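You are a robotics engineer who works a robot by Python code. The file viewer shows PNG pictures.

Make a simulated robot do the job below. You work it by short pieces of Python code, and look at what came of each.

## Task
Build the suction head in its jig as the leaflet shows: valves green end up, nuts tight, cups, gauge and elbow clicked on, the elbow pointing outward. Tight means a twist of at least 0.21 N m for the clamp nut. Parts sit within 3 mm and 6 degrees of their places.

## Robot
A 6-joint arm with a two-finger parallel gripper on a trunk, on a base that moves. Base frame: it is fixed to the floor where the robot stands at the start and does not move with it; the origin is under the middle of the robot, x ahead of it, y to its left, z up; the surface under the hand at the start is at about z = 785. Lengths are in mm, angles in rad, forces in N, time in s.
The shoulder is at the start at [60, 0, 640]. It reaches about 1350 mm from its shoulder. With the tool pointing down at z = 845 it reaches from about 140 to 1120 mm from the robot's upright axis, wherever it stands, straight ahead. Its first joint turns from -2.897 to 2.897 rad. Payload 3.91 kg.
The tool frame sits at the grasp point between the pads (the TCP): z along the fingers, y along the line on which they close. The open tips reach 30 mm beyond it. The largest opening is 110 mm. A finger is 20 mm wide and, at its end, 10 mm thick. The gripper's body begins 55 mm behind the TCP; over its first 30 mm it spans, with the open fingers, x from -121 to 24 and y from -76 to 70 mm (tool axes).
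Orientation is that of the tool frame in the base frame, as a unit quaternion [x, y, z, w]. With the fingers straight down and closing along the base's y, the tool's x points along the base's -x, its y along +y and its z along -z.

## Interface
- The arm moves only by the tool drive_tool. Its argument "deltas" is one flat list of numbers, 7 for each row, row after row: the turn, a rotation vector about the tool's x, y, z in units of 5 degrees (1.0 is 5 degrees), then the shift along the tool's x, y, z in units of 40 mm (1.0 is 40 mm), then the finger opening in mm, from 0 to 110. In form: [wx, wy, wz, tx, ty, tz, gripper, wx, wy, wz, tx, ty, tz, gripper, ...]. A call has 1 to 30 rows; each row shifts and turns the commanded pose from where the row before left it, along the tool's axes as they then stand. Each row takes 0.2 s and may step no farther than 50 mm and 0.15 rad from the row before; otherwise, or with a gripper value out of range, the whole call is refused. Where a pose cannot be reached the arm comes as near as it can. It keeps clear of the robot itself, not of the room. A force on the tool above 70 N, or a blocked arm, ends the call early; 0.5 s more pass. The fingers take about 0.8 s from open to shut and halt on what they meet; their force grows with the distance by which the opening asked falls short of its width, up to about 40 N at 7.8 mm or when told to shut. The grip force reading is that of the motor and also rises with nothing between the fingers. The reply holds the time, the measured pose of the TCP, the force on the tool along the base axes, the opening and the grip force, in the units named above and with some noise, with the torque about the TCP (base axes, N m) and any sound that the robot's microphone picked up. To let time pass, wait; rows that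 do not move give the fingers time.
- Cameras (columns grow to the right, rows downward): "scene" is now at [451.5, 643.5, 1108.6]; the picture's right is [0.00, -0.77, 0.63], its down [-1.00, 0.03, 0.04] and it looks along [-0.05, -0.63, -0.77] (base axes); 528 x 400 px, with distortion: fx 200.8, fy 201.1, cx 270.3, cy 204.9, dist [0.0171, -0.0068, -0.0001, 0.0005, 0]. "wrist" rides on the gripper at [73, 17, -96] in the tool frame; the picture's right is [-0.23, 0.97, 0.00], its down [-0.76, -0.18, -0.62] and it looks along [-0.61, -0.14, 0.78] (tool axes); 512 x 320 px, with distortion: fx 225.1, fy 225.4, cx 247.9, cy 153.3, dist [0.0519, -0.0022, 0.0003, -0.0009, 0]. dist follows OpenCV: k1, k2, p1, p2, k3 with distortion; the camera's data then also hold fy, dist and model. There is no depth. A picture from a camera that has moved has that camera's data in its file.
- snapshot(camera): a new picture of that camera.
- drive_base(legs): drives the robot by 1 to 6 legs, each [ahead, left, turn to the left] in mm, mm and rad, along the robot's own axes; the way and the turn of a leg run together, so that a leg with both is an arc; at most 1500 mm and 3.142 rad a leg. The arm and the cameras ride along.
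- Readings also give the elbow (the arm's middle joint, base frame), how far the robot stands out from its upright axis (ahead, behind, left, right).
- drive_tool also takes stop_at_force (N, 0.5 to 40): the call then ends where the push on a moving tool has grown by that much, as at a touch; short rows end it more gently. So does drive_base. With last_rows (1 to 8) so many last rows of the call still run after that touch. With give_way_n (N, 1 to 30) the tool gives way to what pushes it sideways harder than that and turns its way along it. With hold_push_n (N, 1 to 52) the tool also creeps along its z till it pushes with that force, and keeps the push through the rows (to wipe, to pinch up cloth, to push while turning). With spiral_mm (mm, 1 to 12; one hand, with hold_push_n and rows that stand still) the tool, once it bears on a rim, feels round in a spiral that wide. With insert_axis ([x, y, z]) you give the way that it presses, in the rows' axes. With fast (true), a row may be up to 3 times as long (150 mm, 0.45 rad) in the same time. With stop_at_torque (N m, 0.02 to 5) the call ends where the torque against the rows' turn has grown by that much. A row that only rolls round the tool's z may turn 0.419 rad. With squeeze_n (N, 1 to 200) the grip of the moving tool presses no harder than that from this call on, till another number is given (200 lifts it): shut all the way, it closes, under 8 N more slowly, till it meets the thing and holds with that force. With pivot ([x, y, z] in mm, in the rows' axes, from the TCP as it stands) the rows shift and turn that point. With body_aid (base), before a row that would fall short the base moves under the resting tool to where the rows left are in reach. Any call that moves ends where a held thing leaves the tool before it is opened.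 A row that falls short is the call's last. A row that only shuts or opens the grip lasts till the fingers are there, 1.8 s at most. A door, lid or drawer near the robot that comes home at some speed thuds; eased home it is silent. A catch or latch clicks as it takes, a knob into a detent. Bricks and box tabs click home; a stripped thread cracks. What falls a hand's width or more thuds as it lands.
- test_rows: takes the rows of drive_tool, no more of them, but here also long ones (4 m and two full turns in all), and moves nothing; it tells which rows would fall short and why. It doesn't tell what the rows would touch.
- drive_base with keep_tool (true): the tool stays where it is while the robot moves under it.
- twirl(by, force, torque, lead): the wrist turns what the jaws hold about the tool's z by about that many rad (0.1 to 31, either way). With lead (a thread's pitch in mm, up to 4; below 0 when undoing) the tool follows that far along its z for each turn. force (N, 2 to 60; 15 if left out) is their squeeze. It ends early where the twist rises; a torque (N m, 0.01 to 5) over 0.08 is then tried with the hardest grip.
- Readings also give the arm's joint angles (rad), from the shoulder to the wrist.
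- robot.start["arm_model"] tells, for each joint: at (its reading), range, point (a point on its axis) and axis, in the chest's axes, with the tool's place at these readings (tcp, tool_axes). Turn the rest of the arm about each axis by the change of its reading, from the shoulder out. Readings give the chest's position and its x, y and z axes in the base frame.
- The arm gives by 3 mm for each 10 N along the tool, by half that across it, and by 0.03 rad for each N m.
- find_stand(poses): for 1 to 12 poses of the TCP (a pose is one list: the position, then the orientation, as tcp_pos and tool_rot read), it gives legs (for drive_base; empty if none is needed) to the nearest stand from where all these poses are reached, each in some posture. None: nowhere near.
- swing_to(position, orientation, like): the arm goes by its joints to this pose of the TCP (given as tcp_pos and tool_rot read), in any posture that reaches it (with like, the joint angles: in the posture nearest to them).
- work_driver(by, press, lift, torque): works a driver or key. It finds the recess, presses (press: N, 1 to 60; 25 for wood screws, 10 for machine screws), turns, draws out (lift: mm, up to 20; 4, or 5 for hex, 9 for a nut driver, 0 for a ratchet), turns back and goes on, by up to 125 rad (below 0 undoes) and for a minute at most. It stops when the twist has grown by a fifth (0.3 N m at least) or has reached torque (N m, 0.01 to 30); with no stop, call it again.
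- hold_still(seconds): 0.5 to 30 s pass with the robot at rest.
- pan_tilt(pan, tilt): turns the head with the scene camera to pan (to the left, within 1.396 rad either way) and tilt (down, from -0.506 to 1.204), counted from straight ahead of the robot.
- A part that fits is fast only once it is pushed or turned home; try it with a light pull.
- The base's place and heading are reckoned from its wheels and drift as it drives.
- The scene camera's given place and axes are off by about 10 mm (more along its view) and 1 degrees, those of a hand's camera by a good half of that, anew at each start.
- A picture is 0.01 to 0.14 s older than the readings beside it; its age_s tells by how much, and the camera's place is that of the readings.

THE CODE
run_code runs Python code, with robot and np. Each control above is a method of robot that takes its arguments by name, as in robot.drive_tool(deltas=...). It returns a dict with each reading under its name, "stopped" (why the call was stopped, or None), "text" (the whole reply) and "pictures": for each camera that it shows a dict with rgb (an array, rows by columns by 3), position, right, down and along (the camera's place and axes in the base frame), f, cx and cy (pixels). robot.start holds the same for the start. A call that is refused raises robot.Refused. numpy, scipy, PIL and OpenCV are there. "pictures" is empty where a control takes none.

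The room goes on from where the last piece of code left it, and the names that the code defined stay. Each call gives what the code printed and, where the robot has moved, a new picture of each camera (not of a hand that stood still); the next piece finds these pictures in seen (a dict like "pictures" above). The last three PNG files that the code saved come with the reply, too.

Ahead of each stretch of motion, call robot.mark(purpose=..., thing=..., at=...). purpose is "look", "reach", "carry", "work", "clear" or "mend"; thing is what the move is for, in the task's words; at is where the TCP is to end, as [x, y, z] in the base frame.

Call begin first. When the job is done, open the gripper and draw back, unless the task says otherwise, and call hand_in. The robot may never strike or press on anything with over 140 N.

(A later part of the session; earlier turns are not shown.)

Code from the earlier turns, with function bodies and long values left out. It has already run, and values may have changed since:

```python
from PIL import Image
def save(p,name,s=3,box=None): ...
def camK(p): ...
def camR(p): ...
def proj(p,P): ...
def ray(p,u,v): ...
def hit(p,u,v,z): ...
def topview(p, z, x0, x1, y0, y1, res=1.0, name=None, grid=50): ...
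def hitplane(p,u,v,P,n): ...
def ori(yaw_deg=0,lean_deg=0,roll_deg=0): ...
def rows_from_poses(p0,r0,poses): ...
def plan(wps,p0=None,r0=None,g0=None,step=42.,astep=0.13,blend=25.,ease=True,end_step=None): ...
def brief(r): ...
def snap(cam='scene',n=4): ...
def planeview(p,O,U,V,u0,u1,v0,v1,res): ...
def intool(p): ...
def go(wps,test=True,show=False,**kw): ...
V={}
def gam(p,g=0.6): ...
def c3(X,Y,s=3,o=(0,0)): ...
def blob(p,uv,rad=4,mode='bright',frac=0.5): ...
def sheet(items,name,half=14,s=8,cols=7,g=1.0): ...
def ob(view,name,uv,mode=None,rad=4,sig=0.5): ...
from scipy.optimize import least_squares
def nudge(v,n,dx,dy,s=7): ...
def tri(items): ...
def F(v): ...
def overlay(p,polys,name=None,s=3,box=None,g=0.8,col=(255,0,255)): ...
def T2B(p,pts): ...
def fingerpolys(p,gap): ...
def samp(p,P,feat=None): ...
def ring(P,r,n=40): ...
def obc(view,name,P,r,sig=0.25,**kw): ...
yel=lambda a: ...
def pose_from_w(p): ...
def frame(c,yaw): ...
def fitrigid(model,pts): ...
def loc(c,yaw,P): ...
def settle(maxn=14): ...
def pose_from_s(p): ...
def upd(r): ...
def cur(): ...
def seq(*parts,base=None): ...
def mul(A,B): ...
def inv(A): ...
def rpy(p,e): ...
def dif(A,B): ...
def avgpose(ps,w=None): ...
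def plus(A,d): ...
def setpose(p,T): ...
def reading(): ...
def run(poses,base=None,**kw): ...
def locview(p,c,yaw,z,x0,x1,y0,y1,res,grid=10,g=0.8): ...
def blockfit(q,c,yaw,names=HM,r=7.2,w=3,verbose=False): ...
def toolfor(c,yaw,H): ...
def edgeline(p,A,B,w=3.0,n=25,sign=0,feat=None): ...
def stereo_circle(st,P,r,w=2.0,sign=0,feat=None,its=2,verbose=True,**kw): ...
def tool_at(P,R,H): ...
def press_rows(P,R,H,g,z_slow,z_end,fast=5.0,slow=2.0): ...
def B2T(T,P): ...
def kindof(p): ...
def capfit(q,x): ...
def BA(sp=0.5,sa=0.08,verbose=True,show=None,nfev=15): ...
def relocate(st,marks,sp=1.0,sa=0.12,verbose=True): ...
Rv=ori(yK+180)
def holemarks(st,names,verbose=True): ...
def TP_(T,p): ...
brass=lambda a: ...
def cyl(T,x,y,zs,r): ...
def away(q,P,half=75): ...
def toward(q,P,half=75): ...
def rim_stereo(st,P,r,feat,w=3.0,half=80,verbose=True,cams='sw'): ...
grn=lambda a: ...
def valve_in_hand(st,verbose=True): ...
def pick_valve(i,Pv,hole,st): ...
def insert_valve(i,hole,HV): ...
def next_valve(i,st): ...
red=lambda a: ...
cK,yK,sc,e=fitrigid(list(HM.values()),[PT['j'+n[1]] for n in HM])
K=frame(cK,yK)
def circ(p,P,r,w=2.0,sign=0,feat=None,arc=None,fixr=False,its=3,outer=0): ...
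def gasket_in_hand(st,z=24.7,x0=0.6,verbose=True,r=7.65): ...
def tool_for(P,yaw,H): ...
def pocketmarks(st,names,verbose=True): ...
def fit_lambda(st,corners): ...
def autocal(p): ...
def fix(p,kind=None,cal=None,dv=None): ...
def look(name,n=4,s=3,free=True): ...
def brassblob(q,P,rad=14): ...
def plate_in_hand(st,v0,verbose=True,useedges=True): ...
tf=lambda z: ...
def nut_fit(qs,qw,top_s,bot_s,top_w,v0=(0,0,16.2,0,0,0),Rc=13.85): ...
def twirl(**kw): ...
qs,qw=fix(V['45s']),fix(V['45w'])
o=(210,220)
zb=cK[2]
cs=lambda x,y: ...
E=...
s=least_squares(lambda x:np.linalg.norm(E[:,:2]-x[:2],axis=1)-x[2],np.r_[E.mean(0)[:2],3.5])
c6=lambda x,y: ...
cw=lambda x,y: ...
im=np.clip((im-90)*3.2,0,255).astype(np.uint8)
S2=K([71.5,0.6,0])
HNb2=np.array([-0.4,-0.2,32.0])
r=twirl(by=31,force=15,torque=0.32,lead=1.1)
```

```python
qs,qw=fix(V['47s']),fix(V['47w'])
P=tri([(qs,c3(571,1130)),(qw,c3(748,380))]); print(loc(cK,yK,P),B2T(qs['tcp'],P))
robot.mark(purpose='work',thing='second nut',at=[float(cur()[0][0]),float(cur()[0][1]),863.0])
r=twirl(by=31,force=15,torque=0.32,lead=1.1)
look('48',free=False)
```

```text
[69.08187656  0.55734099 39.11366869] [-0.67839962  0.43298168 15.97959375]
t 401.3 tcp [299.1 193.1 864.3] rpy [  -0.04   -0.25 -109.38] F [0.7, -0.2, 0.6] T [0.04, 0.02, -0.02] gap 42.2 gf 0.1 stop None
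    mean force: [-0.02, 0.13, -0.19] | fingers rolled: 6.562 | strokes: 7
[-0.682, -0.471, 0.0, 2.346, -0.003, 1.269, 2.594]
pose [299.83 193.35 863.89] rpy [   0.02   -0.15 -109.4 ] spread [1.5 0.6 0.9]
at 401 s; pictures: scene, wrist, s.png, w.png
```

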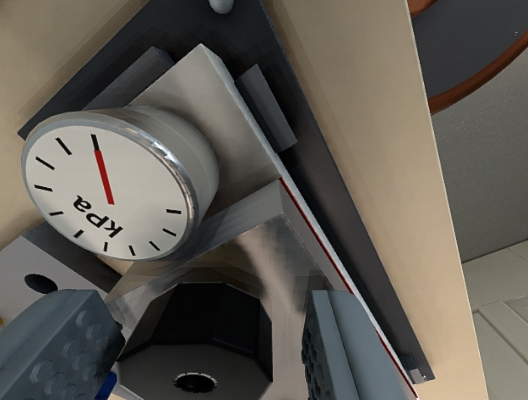

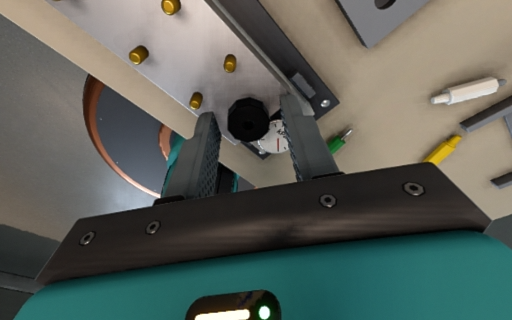

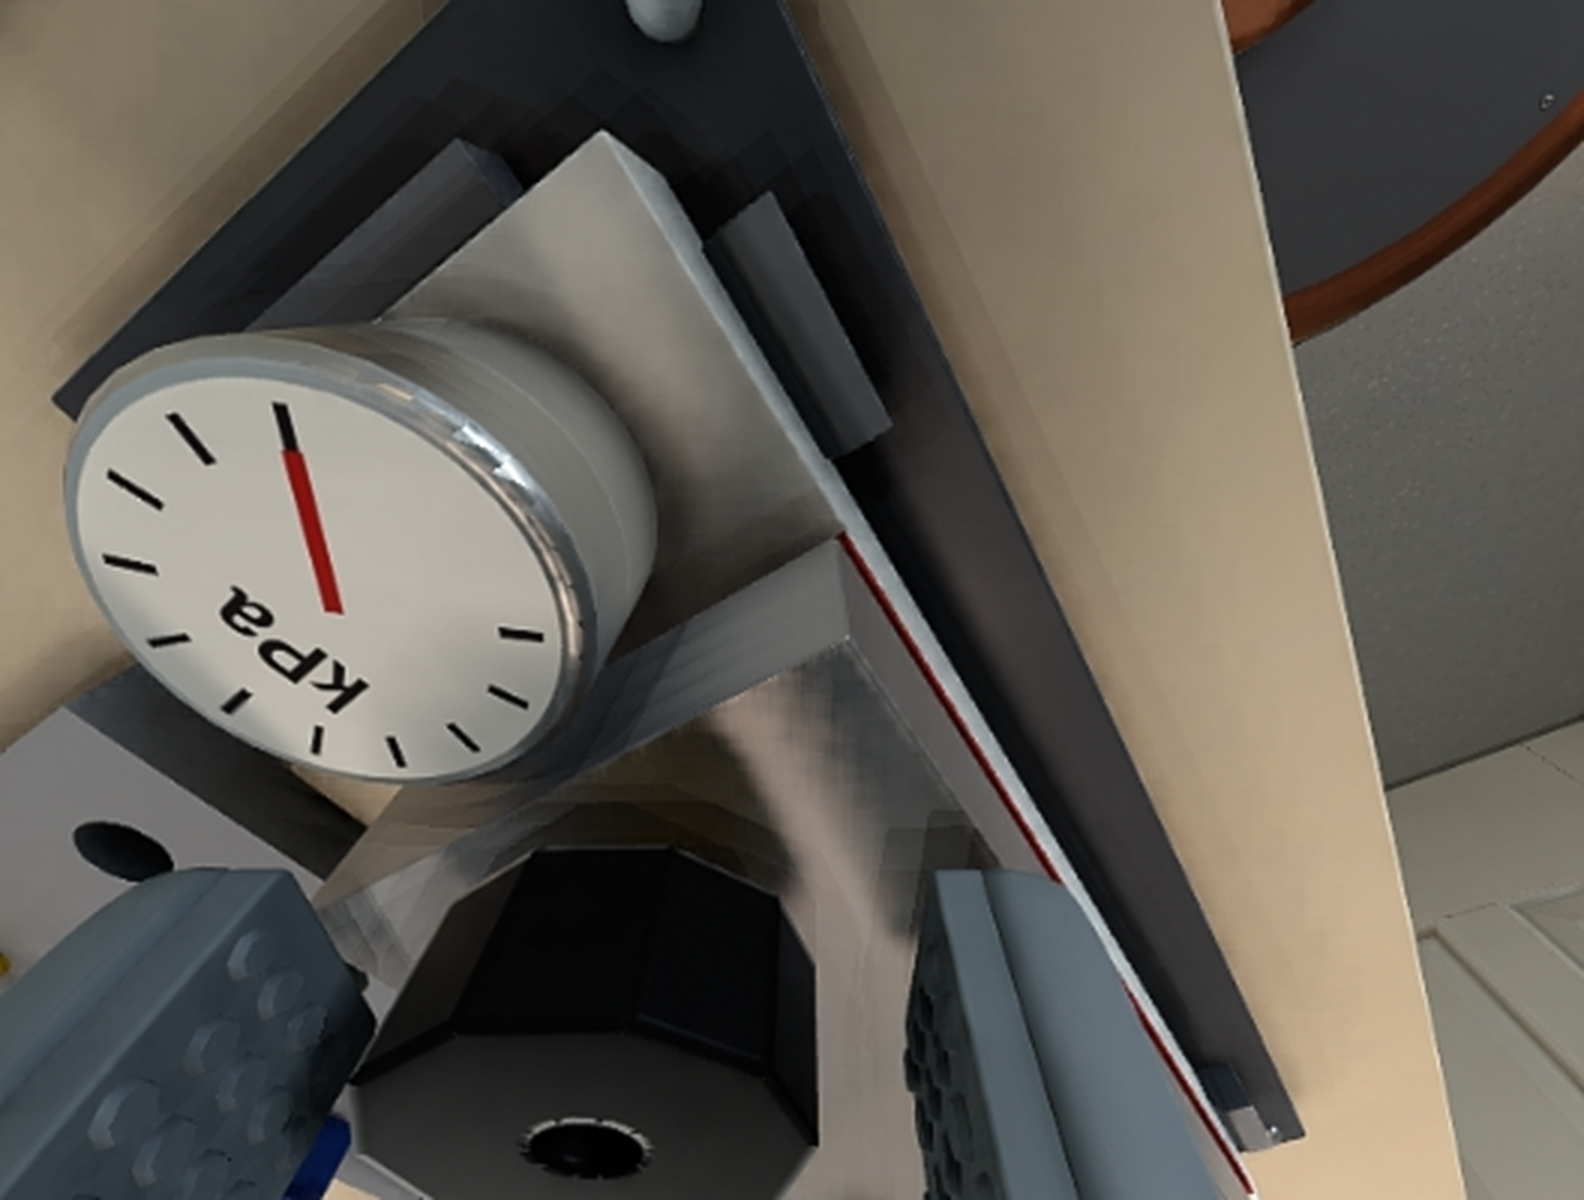

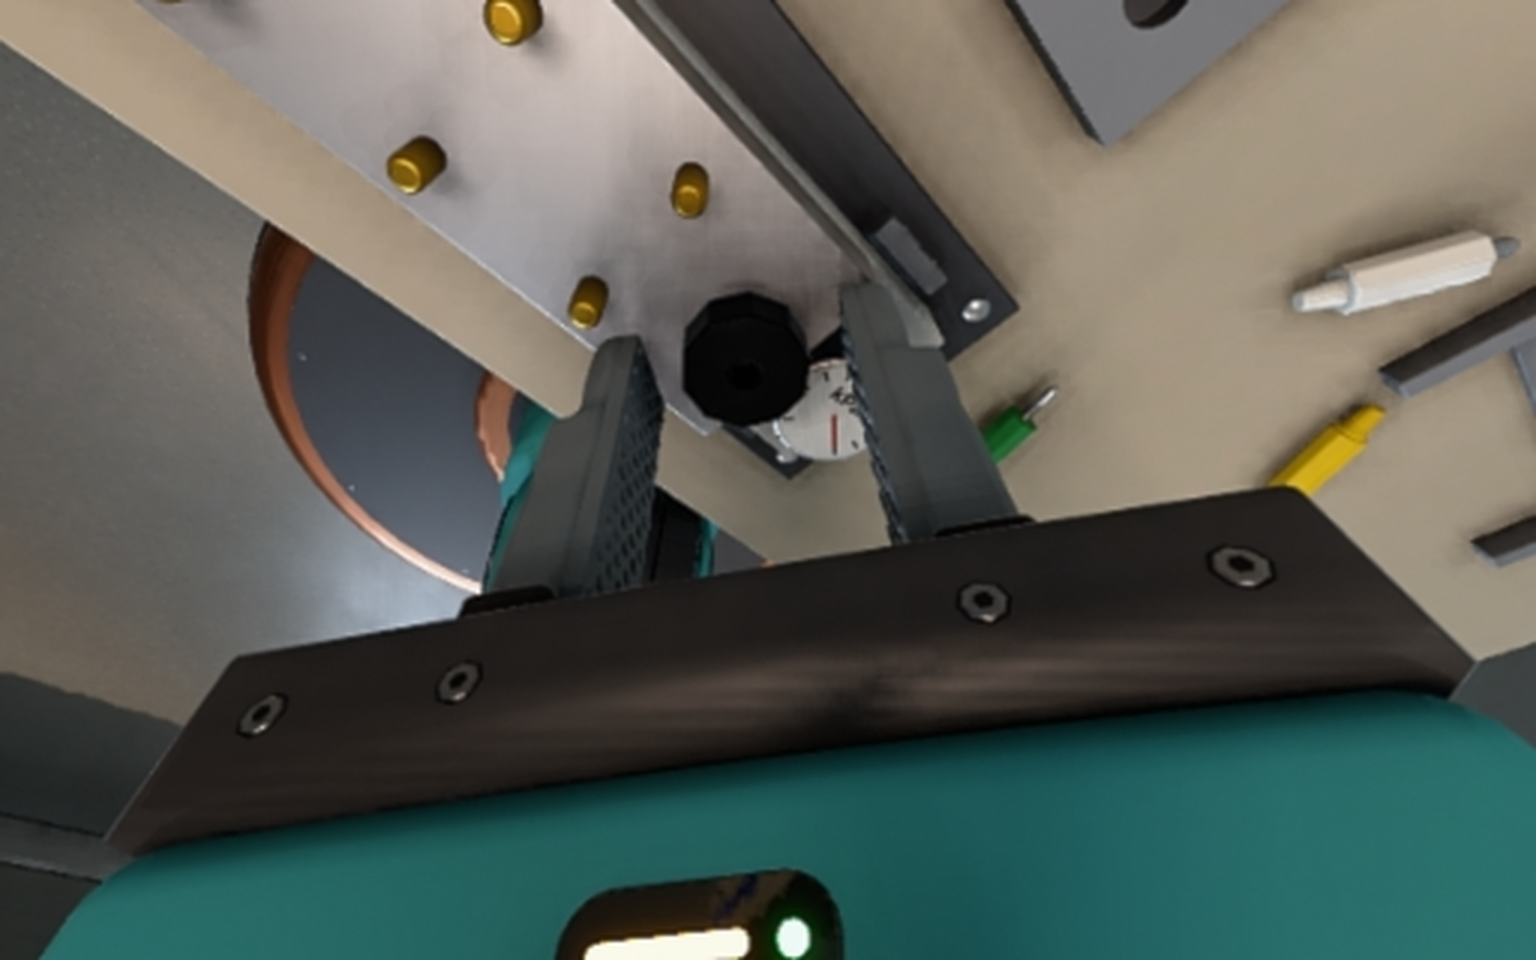

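```python
print(r['text']); print([k for k in r])
qs,qw=fix(V['48s']),fix(V['48w'])
P=tri([(qs,c3(586,1147)),(qw,c3(742,374))]); print(loc(cK,yK,P),B2T(qs['tcp'],P))
for st,uv in (('47',(852,612)),('48',(847,638))):
    q=fix(V[st+'s']); print(st,'plate corner',loc(cK,yK,hit(q,*c3(*uv),zb+21.05)).round(2))
for st,uvs in (('47',[(423,171),(530,22),(701,202),(593,312)]),('48',[(408,175),(508,24),(689,197),(585,310)])):
    q=fix(V[st+'w']); print(st,[loc(cK,yK,hit(q,*c3(*uv),zb+32.6)).round(1) for uv in uvs])
print(robot.start['arm_model'])
```

```text
time_s: 401.3
tcp_pos: [299.1, 193.1, 864.3]
tool_rot: [0.816, 0.578, -0.002, 0.001]
force: [0.7, -0.2, 0.6]
mean force: [-0.02, 0.13, -0.19]
torque: [0.04, 0.02, -0.02]
finger_gap: 42.2
finger_force: 0.1
joint angles: [-0.682, -0.471, 0.0, 2.346, -0.003, 1.269, 2.594]
elbow: [-117.8, -141.1, 1188.9]
robot x, y, heading: [0.9, -0.3, -0.001]
stands out: [366.0, 305.0, 305.0, 305.0]
chest position: [60.1, -0.1, 639.2]
chest axes: [[1.0, 0.0, -0.0008], [0.0, 1.0, 0.0001], [0.0008, -0.0001, 1.0]]
head pan, tilt: [0.0, 0.497]
fingers rolled: 6.562
strokes: 7
['stopped', 'text', 'time_s', 'tcp_pos', 'tool_rot', 'force', 'mean force', 'torque', 'finger_gap', 'finger_force', 'joint angles', 'elbow', 'robot x, y, heading', 'stands out', 'chest position', 'chest axes', 'head pan, tilt', 'fingers rolled', 'strokes', 'pictures']
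[68.96019392 -0.76174262 38.11491623] [ 1.11460642 -0.3427674  15.83738572]
47 plate corner [ 82.53 -26.36  21.05]
48 plate corner [ 82.45 -27.54  21.05]
47 [array([  0.5, -13.9,  32.6]), array([ 0.5, 18.2, 32.6]), array([37.9, 18. , 32.6]), array([ 37.9, -13.8,  32.6])]
48 [array([  0.5, -15.5,  32.6]), array([ 0.8, 16.2, 32.6]), array([37.8, 16.7, 32.6]), array([ 37.7, -14.9,  32.6])]
{'at': [-1.18839, 0.29758, 0.0, 1.21824, 0.0007, 1.62089, 1.18892], 'range': [[-2.86234, 2.86234], [-1.46608, 2.05949], [0.0, 0.0], [0.03491, 2.56563], [-2.86234, 2.86234], [-2.00713, 2.00713], [-3.00197, 3.00197]], 'point': [[-1.1, -1.6, -149.3], [-1.4, -2.1, 0.7], [17.6, 45.7, 170.9], [78.7, 198.4, 554.7], [142.9, 358.1, 611.1], [281.5, 702.7, 633.0], [281.7, 703.3, 563.0]], 'axis': [[0.0023, 0.0032, -1.0], [-0.9278, 0.3732, -0.0009], [0.0, 0.0, 0.0], [-0.9278, 0.3732, -0.0009], [0.3725, 0.9262, 0.0587], [-0.9278, 0.3732, -0.0002], [0.0034, 0.008, -1.0]], 'slides': [False, False, False, False, False, False, False], 'tcp': [282.2, 704.3, 428.0], 'tool_axes': [[-1.0, 0.0006, -0.0034], [0.0005, 1.0, 0.008], [0.0034, 0.008, -1.0]]}
at 401 s; pictures: none, as the robot has not moved
```

```python
robot.mark(purpose='work',thing='second nut',at=[float(cur()[0][0]),float(cur()[0][1]),863.0])
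r=twirl(by=31,force=15,torque=0.32,lead=1.1)
print(r['stopped'])
look('49',free=False)
```

```text
t 445.6 tcp [300.2 193.9 866. ] rpy [ 0.01  0.36 39.88] F [0.5, 0.9, -0.1] T [0.01, -0.01, -0.01] gap 40.7 gf 0.0 stop the twist at the wrist rose to the torque asked for
    mean force: [0.67, -0.01, -0.39] | fingers rolled: 6.754 | strokes: 5 | stopped: the twist at the wrist rose to the torque asked for
[-0.681, -0.469, 0.0, 2.342, 0.0, 1.276, -0.014]
the twist at the wrist rose to the torque asked for
pose [299.98 193.55 865.48] rpy [ 0.01  0.44 39.86] spread [0.8 0.6 1.4]
at 446 s; pictures: scene, wrist, s.png, w.png
```

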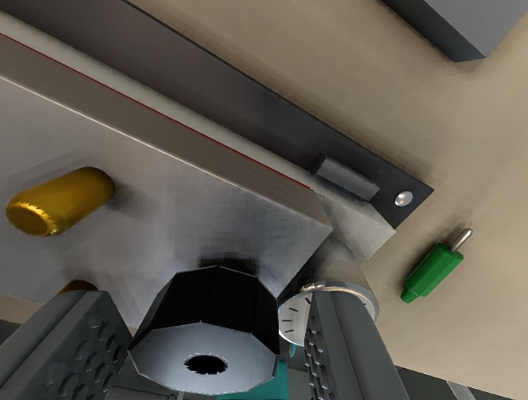

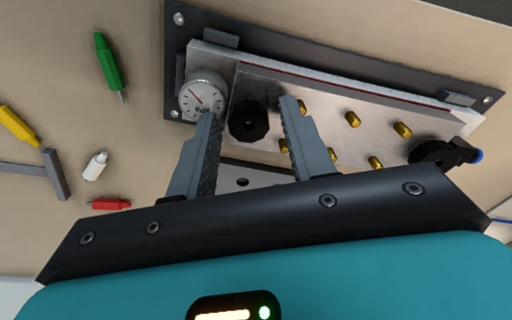

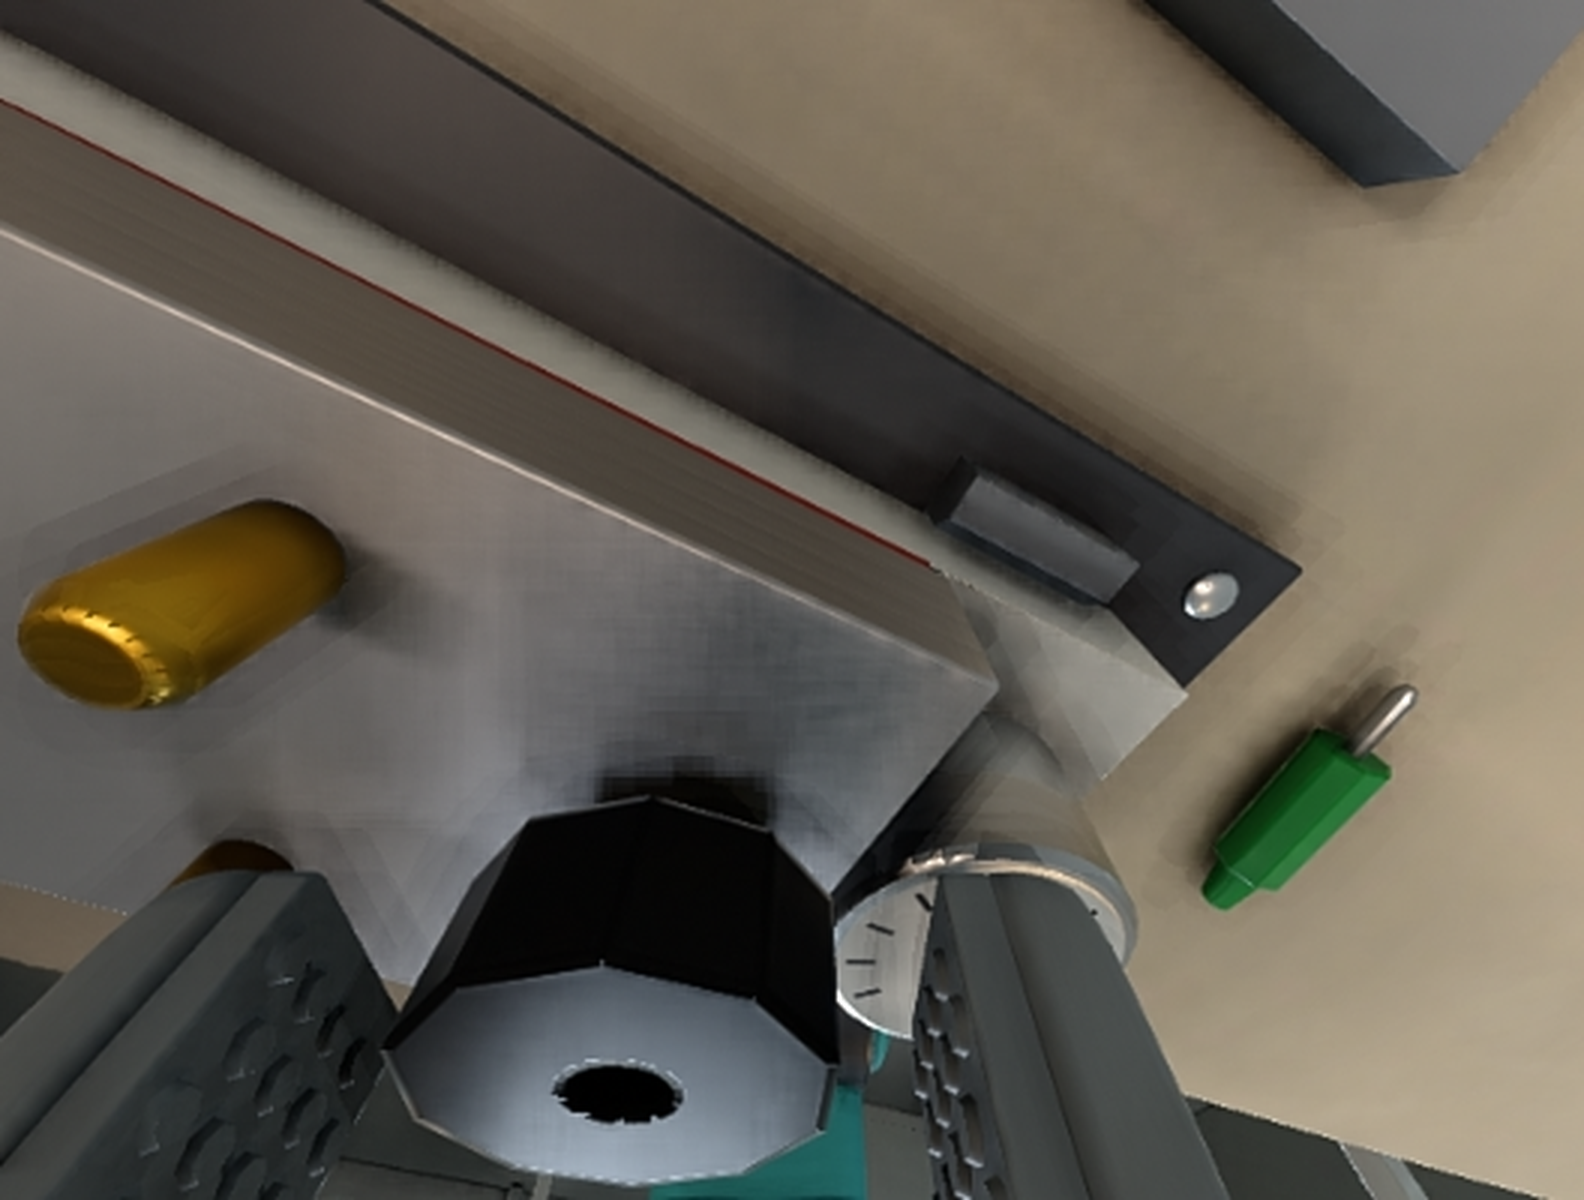

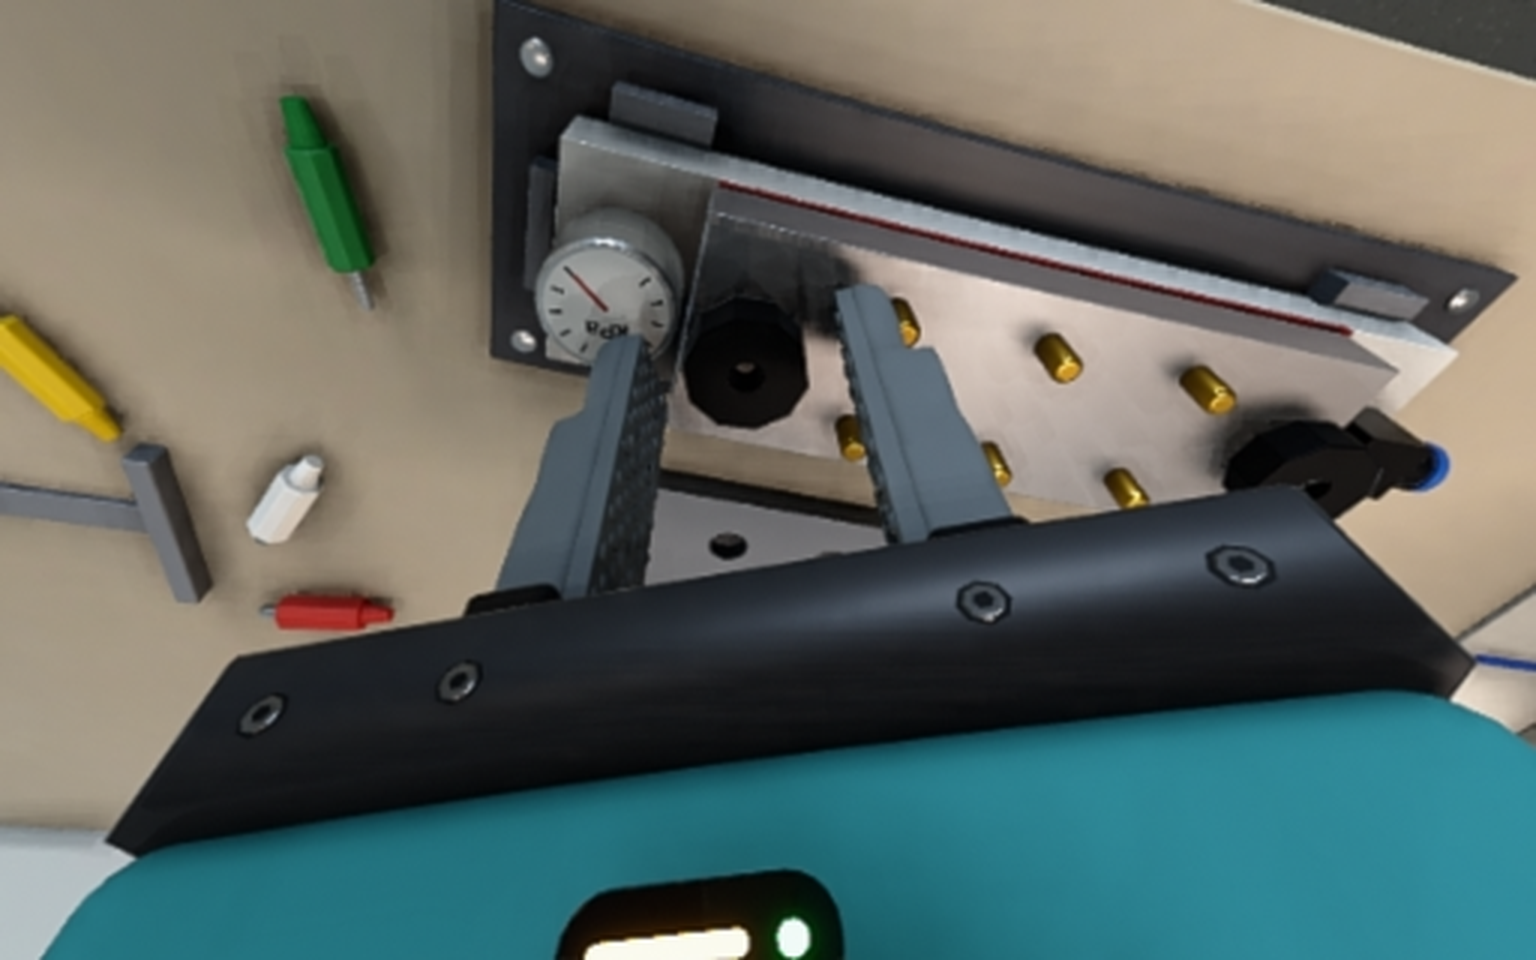

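```python
qs,qw=fix(V['49s']),fix(V['49w'])
P=tri([(qs,c3(618,1093)),(qw,c3(746,373))]); print('nut2 top',loc(cK,yK,P))
CU={'y2':[457.2,209.7,822.6],'y1':[448.3,249.0,822.6],'b4':[439.4,287,821.8],'b3':[430.4,326,821.8],'b2':[421.3,364.7,821.8],'b1':[412.9,404.2,821.8]}
for n,P in CU.items():
    P=np.array(P)-[0,0,14]; out=[]
    for k,v in V.items():
        q=fix(v); uv=proj(q,P)[0]; d=np.linalg.norm(q['position']-P); h,w=v['rgb'].shape[:2]
        if 15<uv[0]<w-15 and 15<uv[1]<(h-15 if k[-1]=='s' else 200) and d<(130 if k[-1]=='s' else 175): out.append((k,uv.round(0).tolist(),round(d)))
    print(n,loc(cK,yK,P).round(1),out)
```

```text
nut2 top [69.95757539 -0.79064511 37.33743723]
y2 [ 89.6 155.9  -1.3] [('26s', [367.0, 346.0], 104), ('26w', [154.0, 67.0], 166), ('28s', [404.0, 275.0], 74), ('44w', [355.0, 66.0], 173)]
y1 [ 49.3 156.1  -1.3] [('24s', [369.0, 349.0], 104), ('24w', [153.0, 68.0], 165), ('26s', [401.0, 272.0], 74), ('28s', [473.0, 130.0], 59)]
b4 [ 10.3 156.   -2.1] [('22s', [369.0, 347.0], 104), ('22w', [153.0, 67.0], 166), ('24s', [400.0, 276.0], 75), ('26s', [462.0, 133.0], 60), ('39w', [354.0, 64.0], 170)]
b3 [-29.7 156.1  -2.1] [('20s', [365.0, 350.0], 106), ('20w', [152.0, 63.0], 165), ('22s', [402.0, 273.0], 75), ('24s', [465.0, 136.0], 59)]
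b2 [-69.5 155.9  -2.1] [('17s', [367.0, 339.0], 104), ('17w', [155.0, 68.0], 168), ('20s', [396.0, 279.0], 76), ('22s', [467.0, 132.0], 59)]
b1 [-109.9  156.7   -2.1] [('17s', [401.0, 264.0], 75), ('20s', [461.0, 142.0], 59)]
at 446 s; pictures: none, as the robot has not moved
```

```python
overlay(fix(V['26s']),[],'a.png',s=4,box=(320,0,528,400),g=0.7)
overlay(fix(V['22s']),[],'b.png',s=4,box=(320,0,528,400),g=0.5)
overlay(fix(V['46w']),[],'c.png',s=8,box=(10,80,150,215),g=0.6)
```

```text
at 446 s; pictures: a.png, b.png, c.png
```

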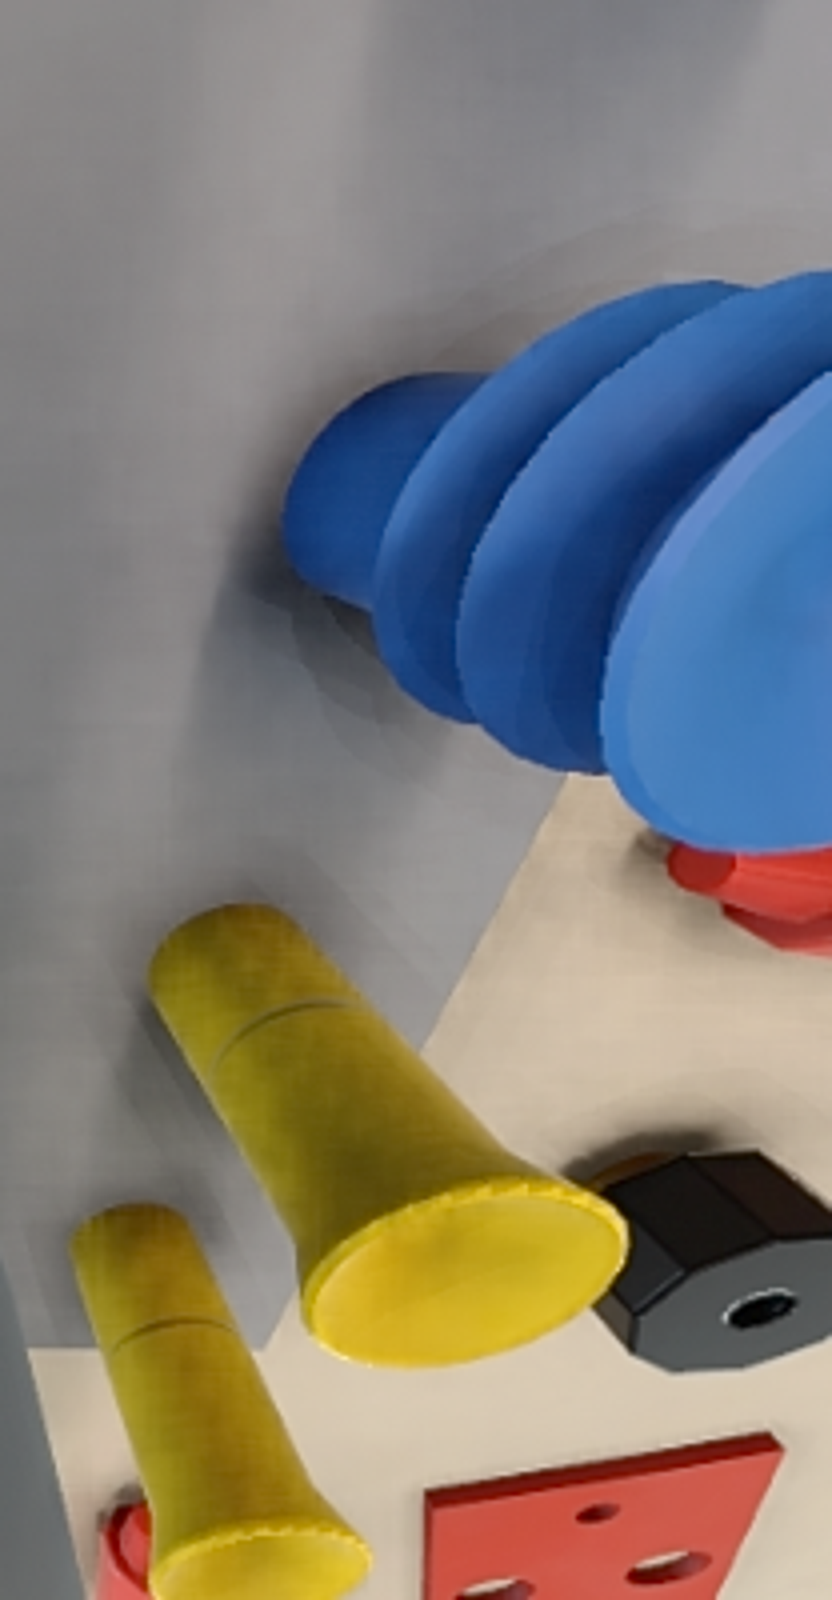

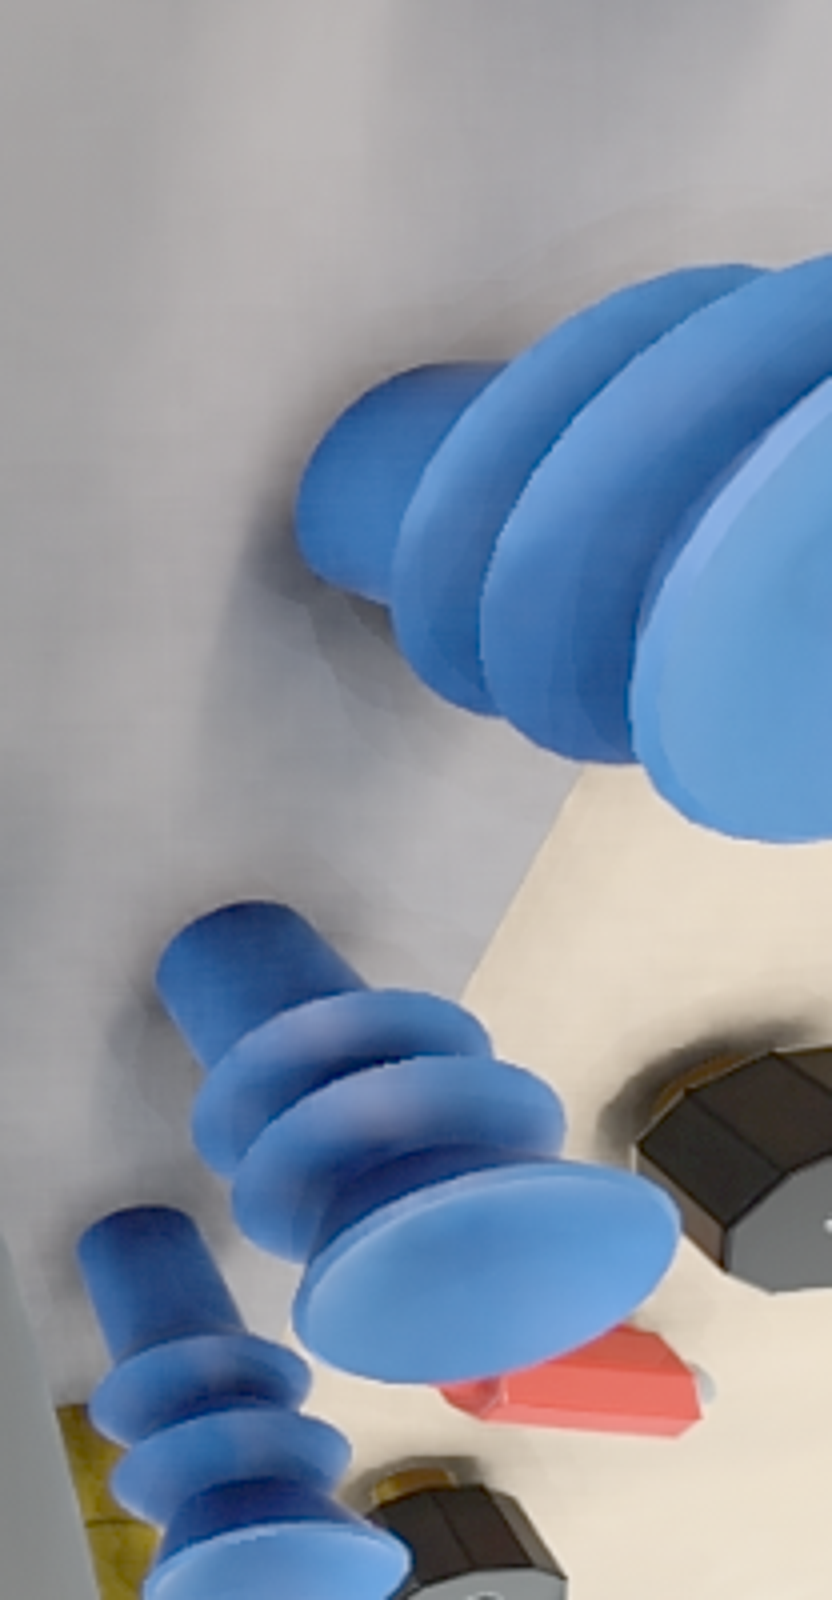

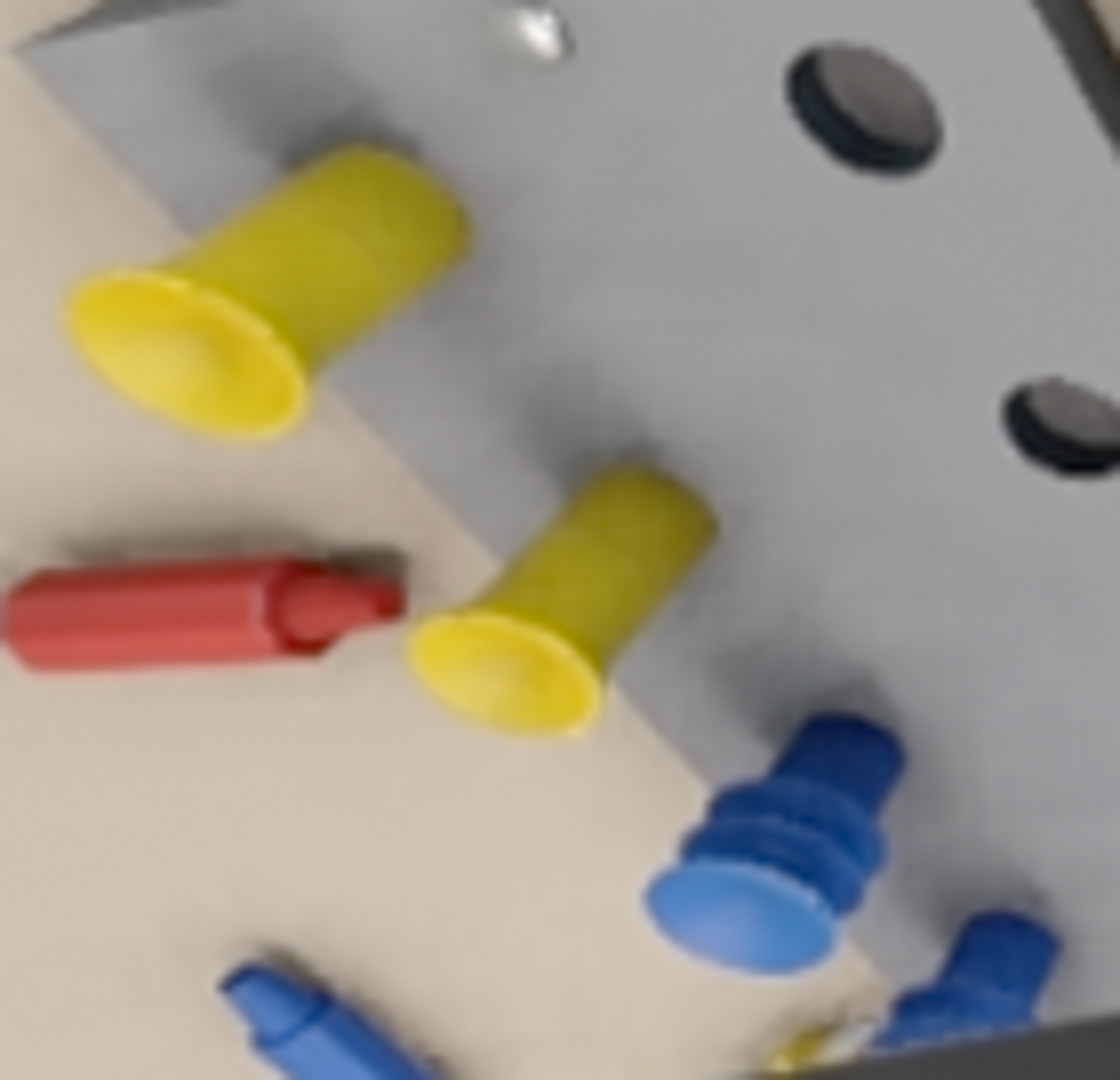

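```python
def fitring(q,pts,P,z=None,fixxy=False):
    # pts pixel list; fit circle; either z fixed & xy,r free, or xy fixed & z,r free
    if not fixxy:
        E=np.array([hit(q,*uv,z) for uv in pts]); s=least_squares(lambda x:np.linalg.norm(E[:,:2]-x[:2],axis=1)-x[2],np.r_[P[:2],7]); return np.r_[s.x[:2],z].round(2),round(s.x[2],2),s.fun.round(2)
    s=least_squares(lambda x:np.array([np.linalg.norm(hit(q,*uv,x[0])[:2]-P[:2])-x[1] for uv in pts]),[P[2],9]); return s.x.round(2),s.fun.round(2)
q=fix(V['26s']); c4=lambda L:[c3(x,y,s=4,o=(320,0)) for x,y in L]
b=fitring(q,c4([(152,990),(150,965),(170,930),(205,910),(245,903),(285,912)]),np.array(CU['y1']),793.6); print('y base',b)
print('y top',fitring(q,c4([(302,1310),(320,1350),(400,1367),(500,1350),(590,1300),(627,1245),(600,1198),(520,1180),(420,1200),(340,1250)]),np.r_[b[0][:2],822],fixxy=True))
print('y top',fitring(q,c4([(302,1310),(320,1350),(400,1367),(500,1350),(590,1300),(627,1245),(600,1198),(520,1180),(420,1200),(340,1250)]),np.r_[b[0][:2],822],822.6))
print('y seam',fitring(q,c4([(217,1065),(240,1035),(280,1012),(320,1003),(358,1003)]),np.r_[b[0][:2],806],fixxy=True))
q=fix(V['22s'])
b=fitring(q,c4([(158,985),(160,955),(185,922),(225,905),(260,900),(298,912)]),np.array(CU['b3']),793.6); print('b base',b)
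P=np.r_[b[0][:2],815]
print('b f1',fitring(q,c4([(215,1170),(194,1135),(210,1080),(280,1020),(380,990),(450,998),(490,1040)]),P,fixxy=True))
print('b f2',fitring(q,c4([(280,1255),(234,1205),(260,1140),(340,1080),(450,1055),(530,1072),(566,1125)]),P,fixxy=True))
print('b top',fitring(q,c4([(294,1320),(330,1365),(420,1383),(540,1362),(640,1300),(681,1230),(650,1180),(560,1161),(430,1185),(330,1250)]),P,fixxy=True))
```

```text
y base (array([448.01, 248.48, 793.6 ]), np.float64(6.75), array([-0.04, -0.01,  0.14, -0.05, -0.13,  0.09]))
y top (array([822.95,   8.86]), array([ 0.02,  0.41,  0.08, -0.08, -0.21, -0.05, -0.03,  0.13,  0.06, -0.32]))
y top (array([448.55, 247.98, 822.6 ]), np.float64(8.97), array([-0.06,  0.33,  0.03, -0.08, -0.16,  0.03,  0.05,  0.18,  0.06, -0.37]))
y seam (array([806.72,   7.06]), array([-0.08,  0.05,  0.03, -0.06,  0.07]))
b base (array([429.62, 326.61, 793.6 ]), np.float64(6.78), array([-0.06,  0.03,  0.16, -0.15, -0.04,  0.07]))
b f1 (array([809.54,  10.28]), array([-0.08,  0.02, -0.14, -0.12,  0.12,  0.26, -0.07]))
b f2 (array([815.29,  10.18]), array([-0.15, -0.05, -0.21,  0.07,  0.12,  0.1 ,  0.13]))
b top (array([822.82,  10.29]), array([-0.08, -0.14, -0.06,  0.24, -0.15,  0.03,  0.12,  0.12,  0.17, -0.25]))
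at 446 s; pictures: none, as the robot has not moved
```

```python
print('scene cam in tool',B2T(qs['tcp'],qs['position']).round(1))
p,R=cur(); Ry=ori(35)
tgt=np.array([456.8,209.4,858.])
robot.mark(purpose='reach',thing='yellow cup',at=tgt.tolist())
ps=seq(('m',[(p+[0,0,36],R,41),(tgt+[0,0,32],Ry,34),(tgt,Ry,34)],dict(blend=16,end_step=9)))
print(len(ps)); r=run(ps); look('50')
```

```text
scene cam in tool [-45.4 -11.5  -1.2]
9
t 447.9 tcp [457.6 210.2 857.3] rpy [-0.04  0.25 35.02] F [0.3, 0.3, 0.1] T [-0.02, -0.02, -0.04] gap 33.8 gf 0.1 stop None
    joints allow a turn about the tool's z of: [3.142, -2.793]
    read-aim [ 0.8   0.8  -0.7  -0.18  0.18  0.02]
pose [456.81 209.5  857.31] rpy [-0.11  0.18 35.04] spread [1.3 1.3 0.8]
at 448 s; pictures: scene, wrist, s.png, w.png
```

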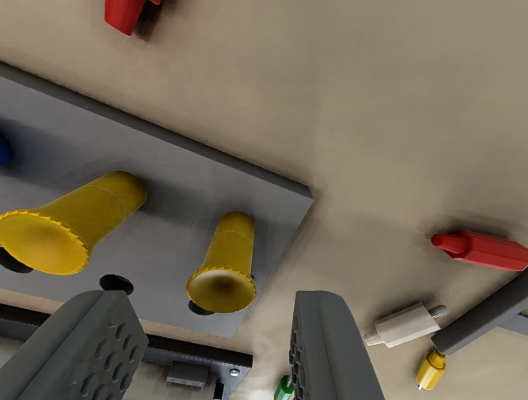

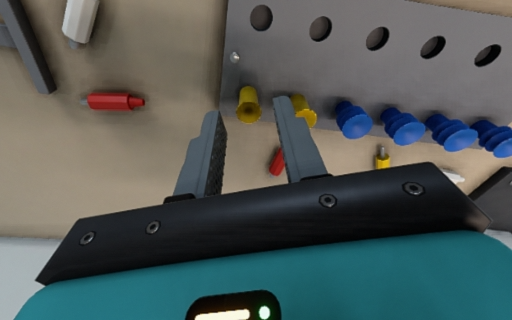

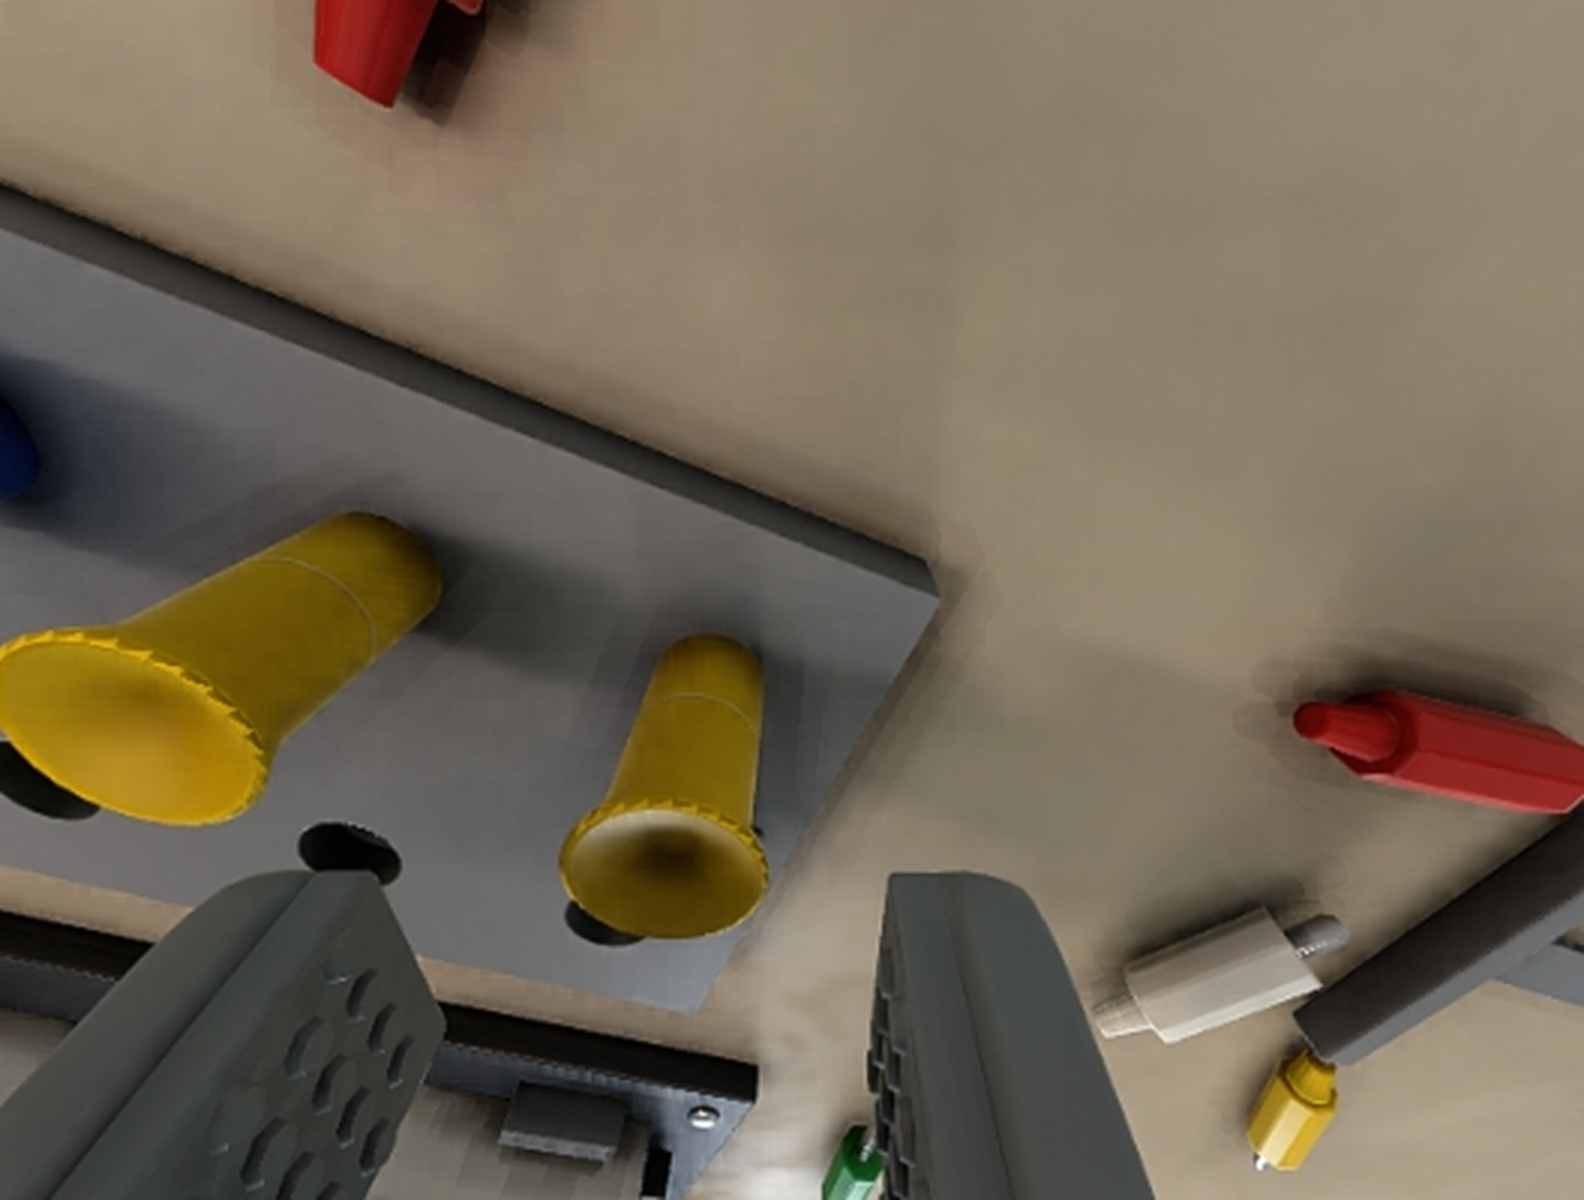

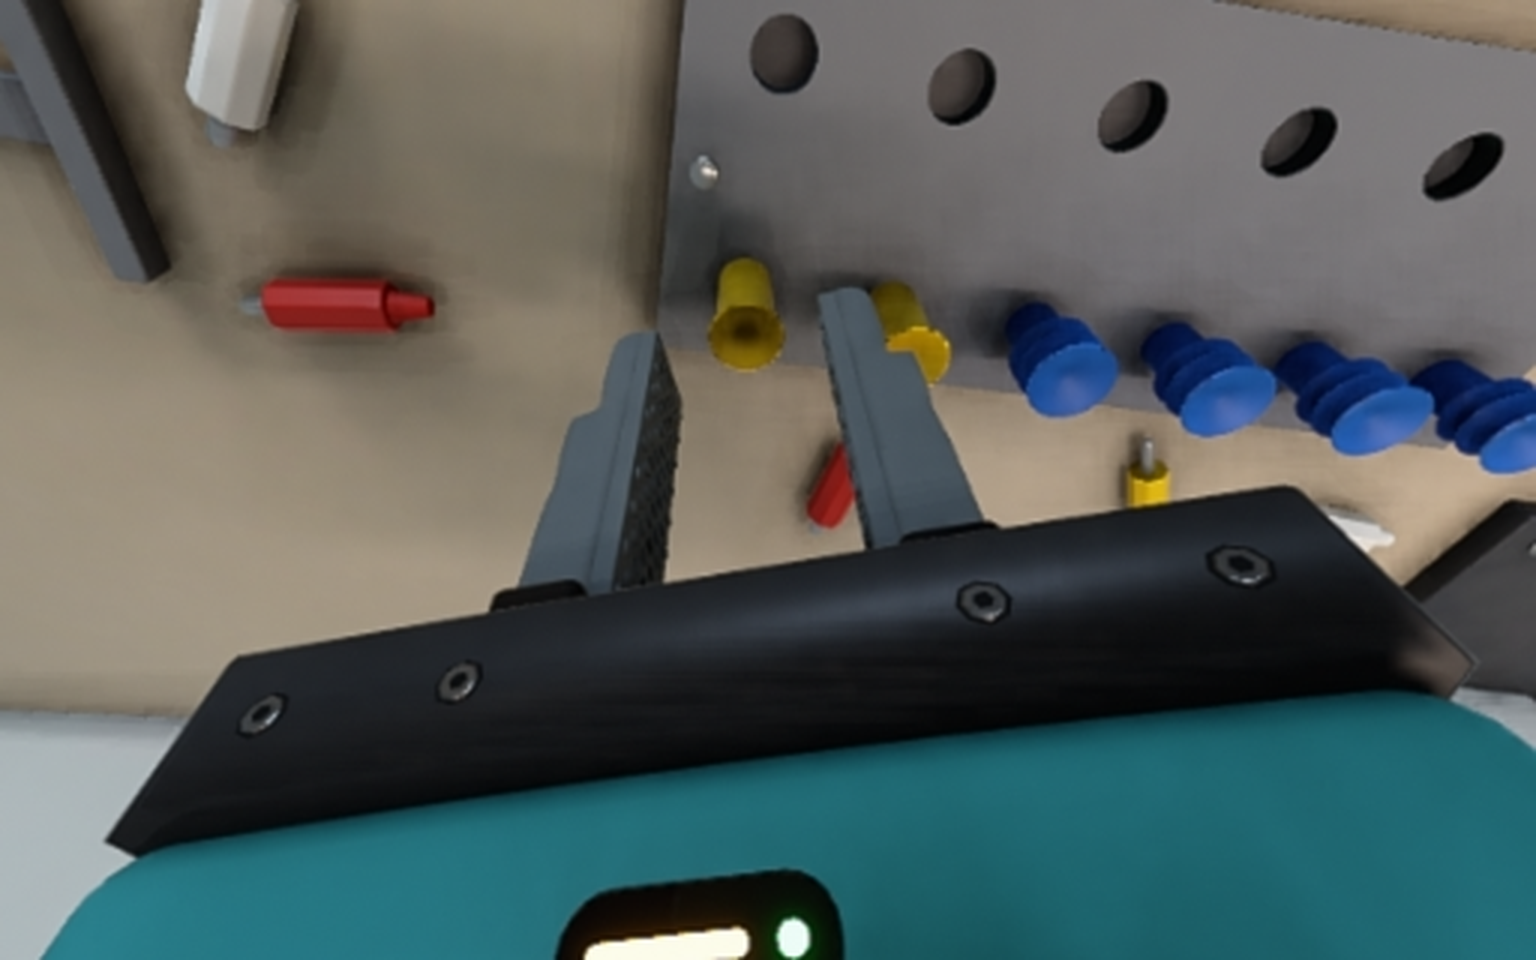

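```python
def blu(im):
    im=np.asarray(im,np.float32); return (im[...,2]-im[...,0])/(im.sum(-1)+30)
P=rim_stereo('50',[456.8,209.4,822.8],9.0,yel,w=3,half=85)
qs,qw=fix(V['50s']),fix(V['50w'])
for q in (qs,qw):
    B=np.r_[P[:2],P[2]-29.2]; print(circ(q,B,6.9,w=2,sign=-1,feat=yel,arc=toward(q,B,75),fixr=True))
overlay(qs,[ring(P,9),ring(B,6.9)],'a.png',s=8,box=(170,195,280,325))
overlay(qw,[ring(P,9),ring(B,6.9)],'b.png',s=16,box=(225,78,275,130))
```

```text
rim [456.66 209.7  823.04] res [0.05, 0.09] miss [ 0.03 -0.14  0.  ]
(array([456.69010953, 209.81213487, 793.8428729 ]), 6.9, 0.025441102562827833)
(array([457.23952017, 209.88347976, 793.8428729 ]), 6.9, 0.050938912650412504)
at 448 s; pictures: a.png, b.png
```

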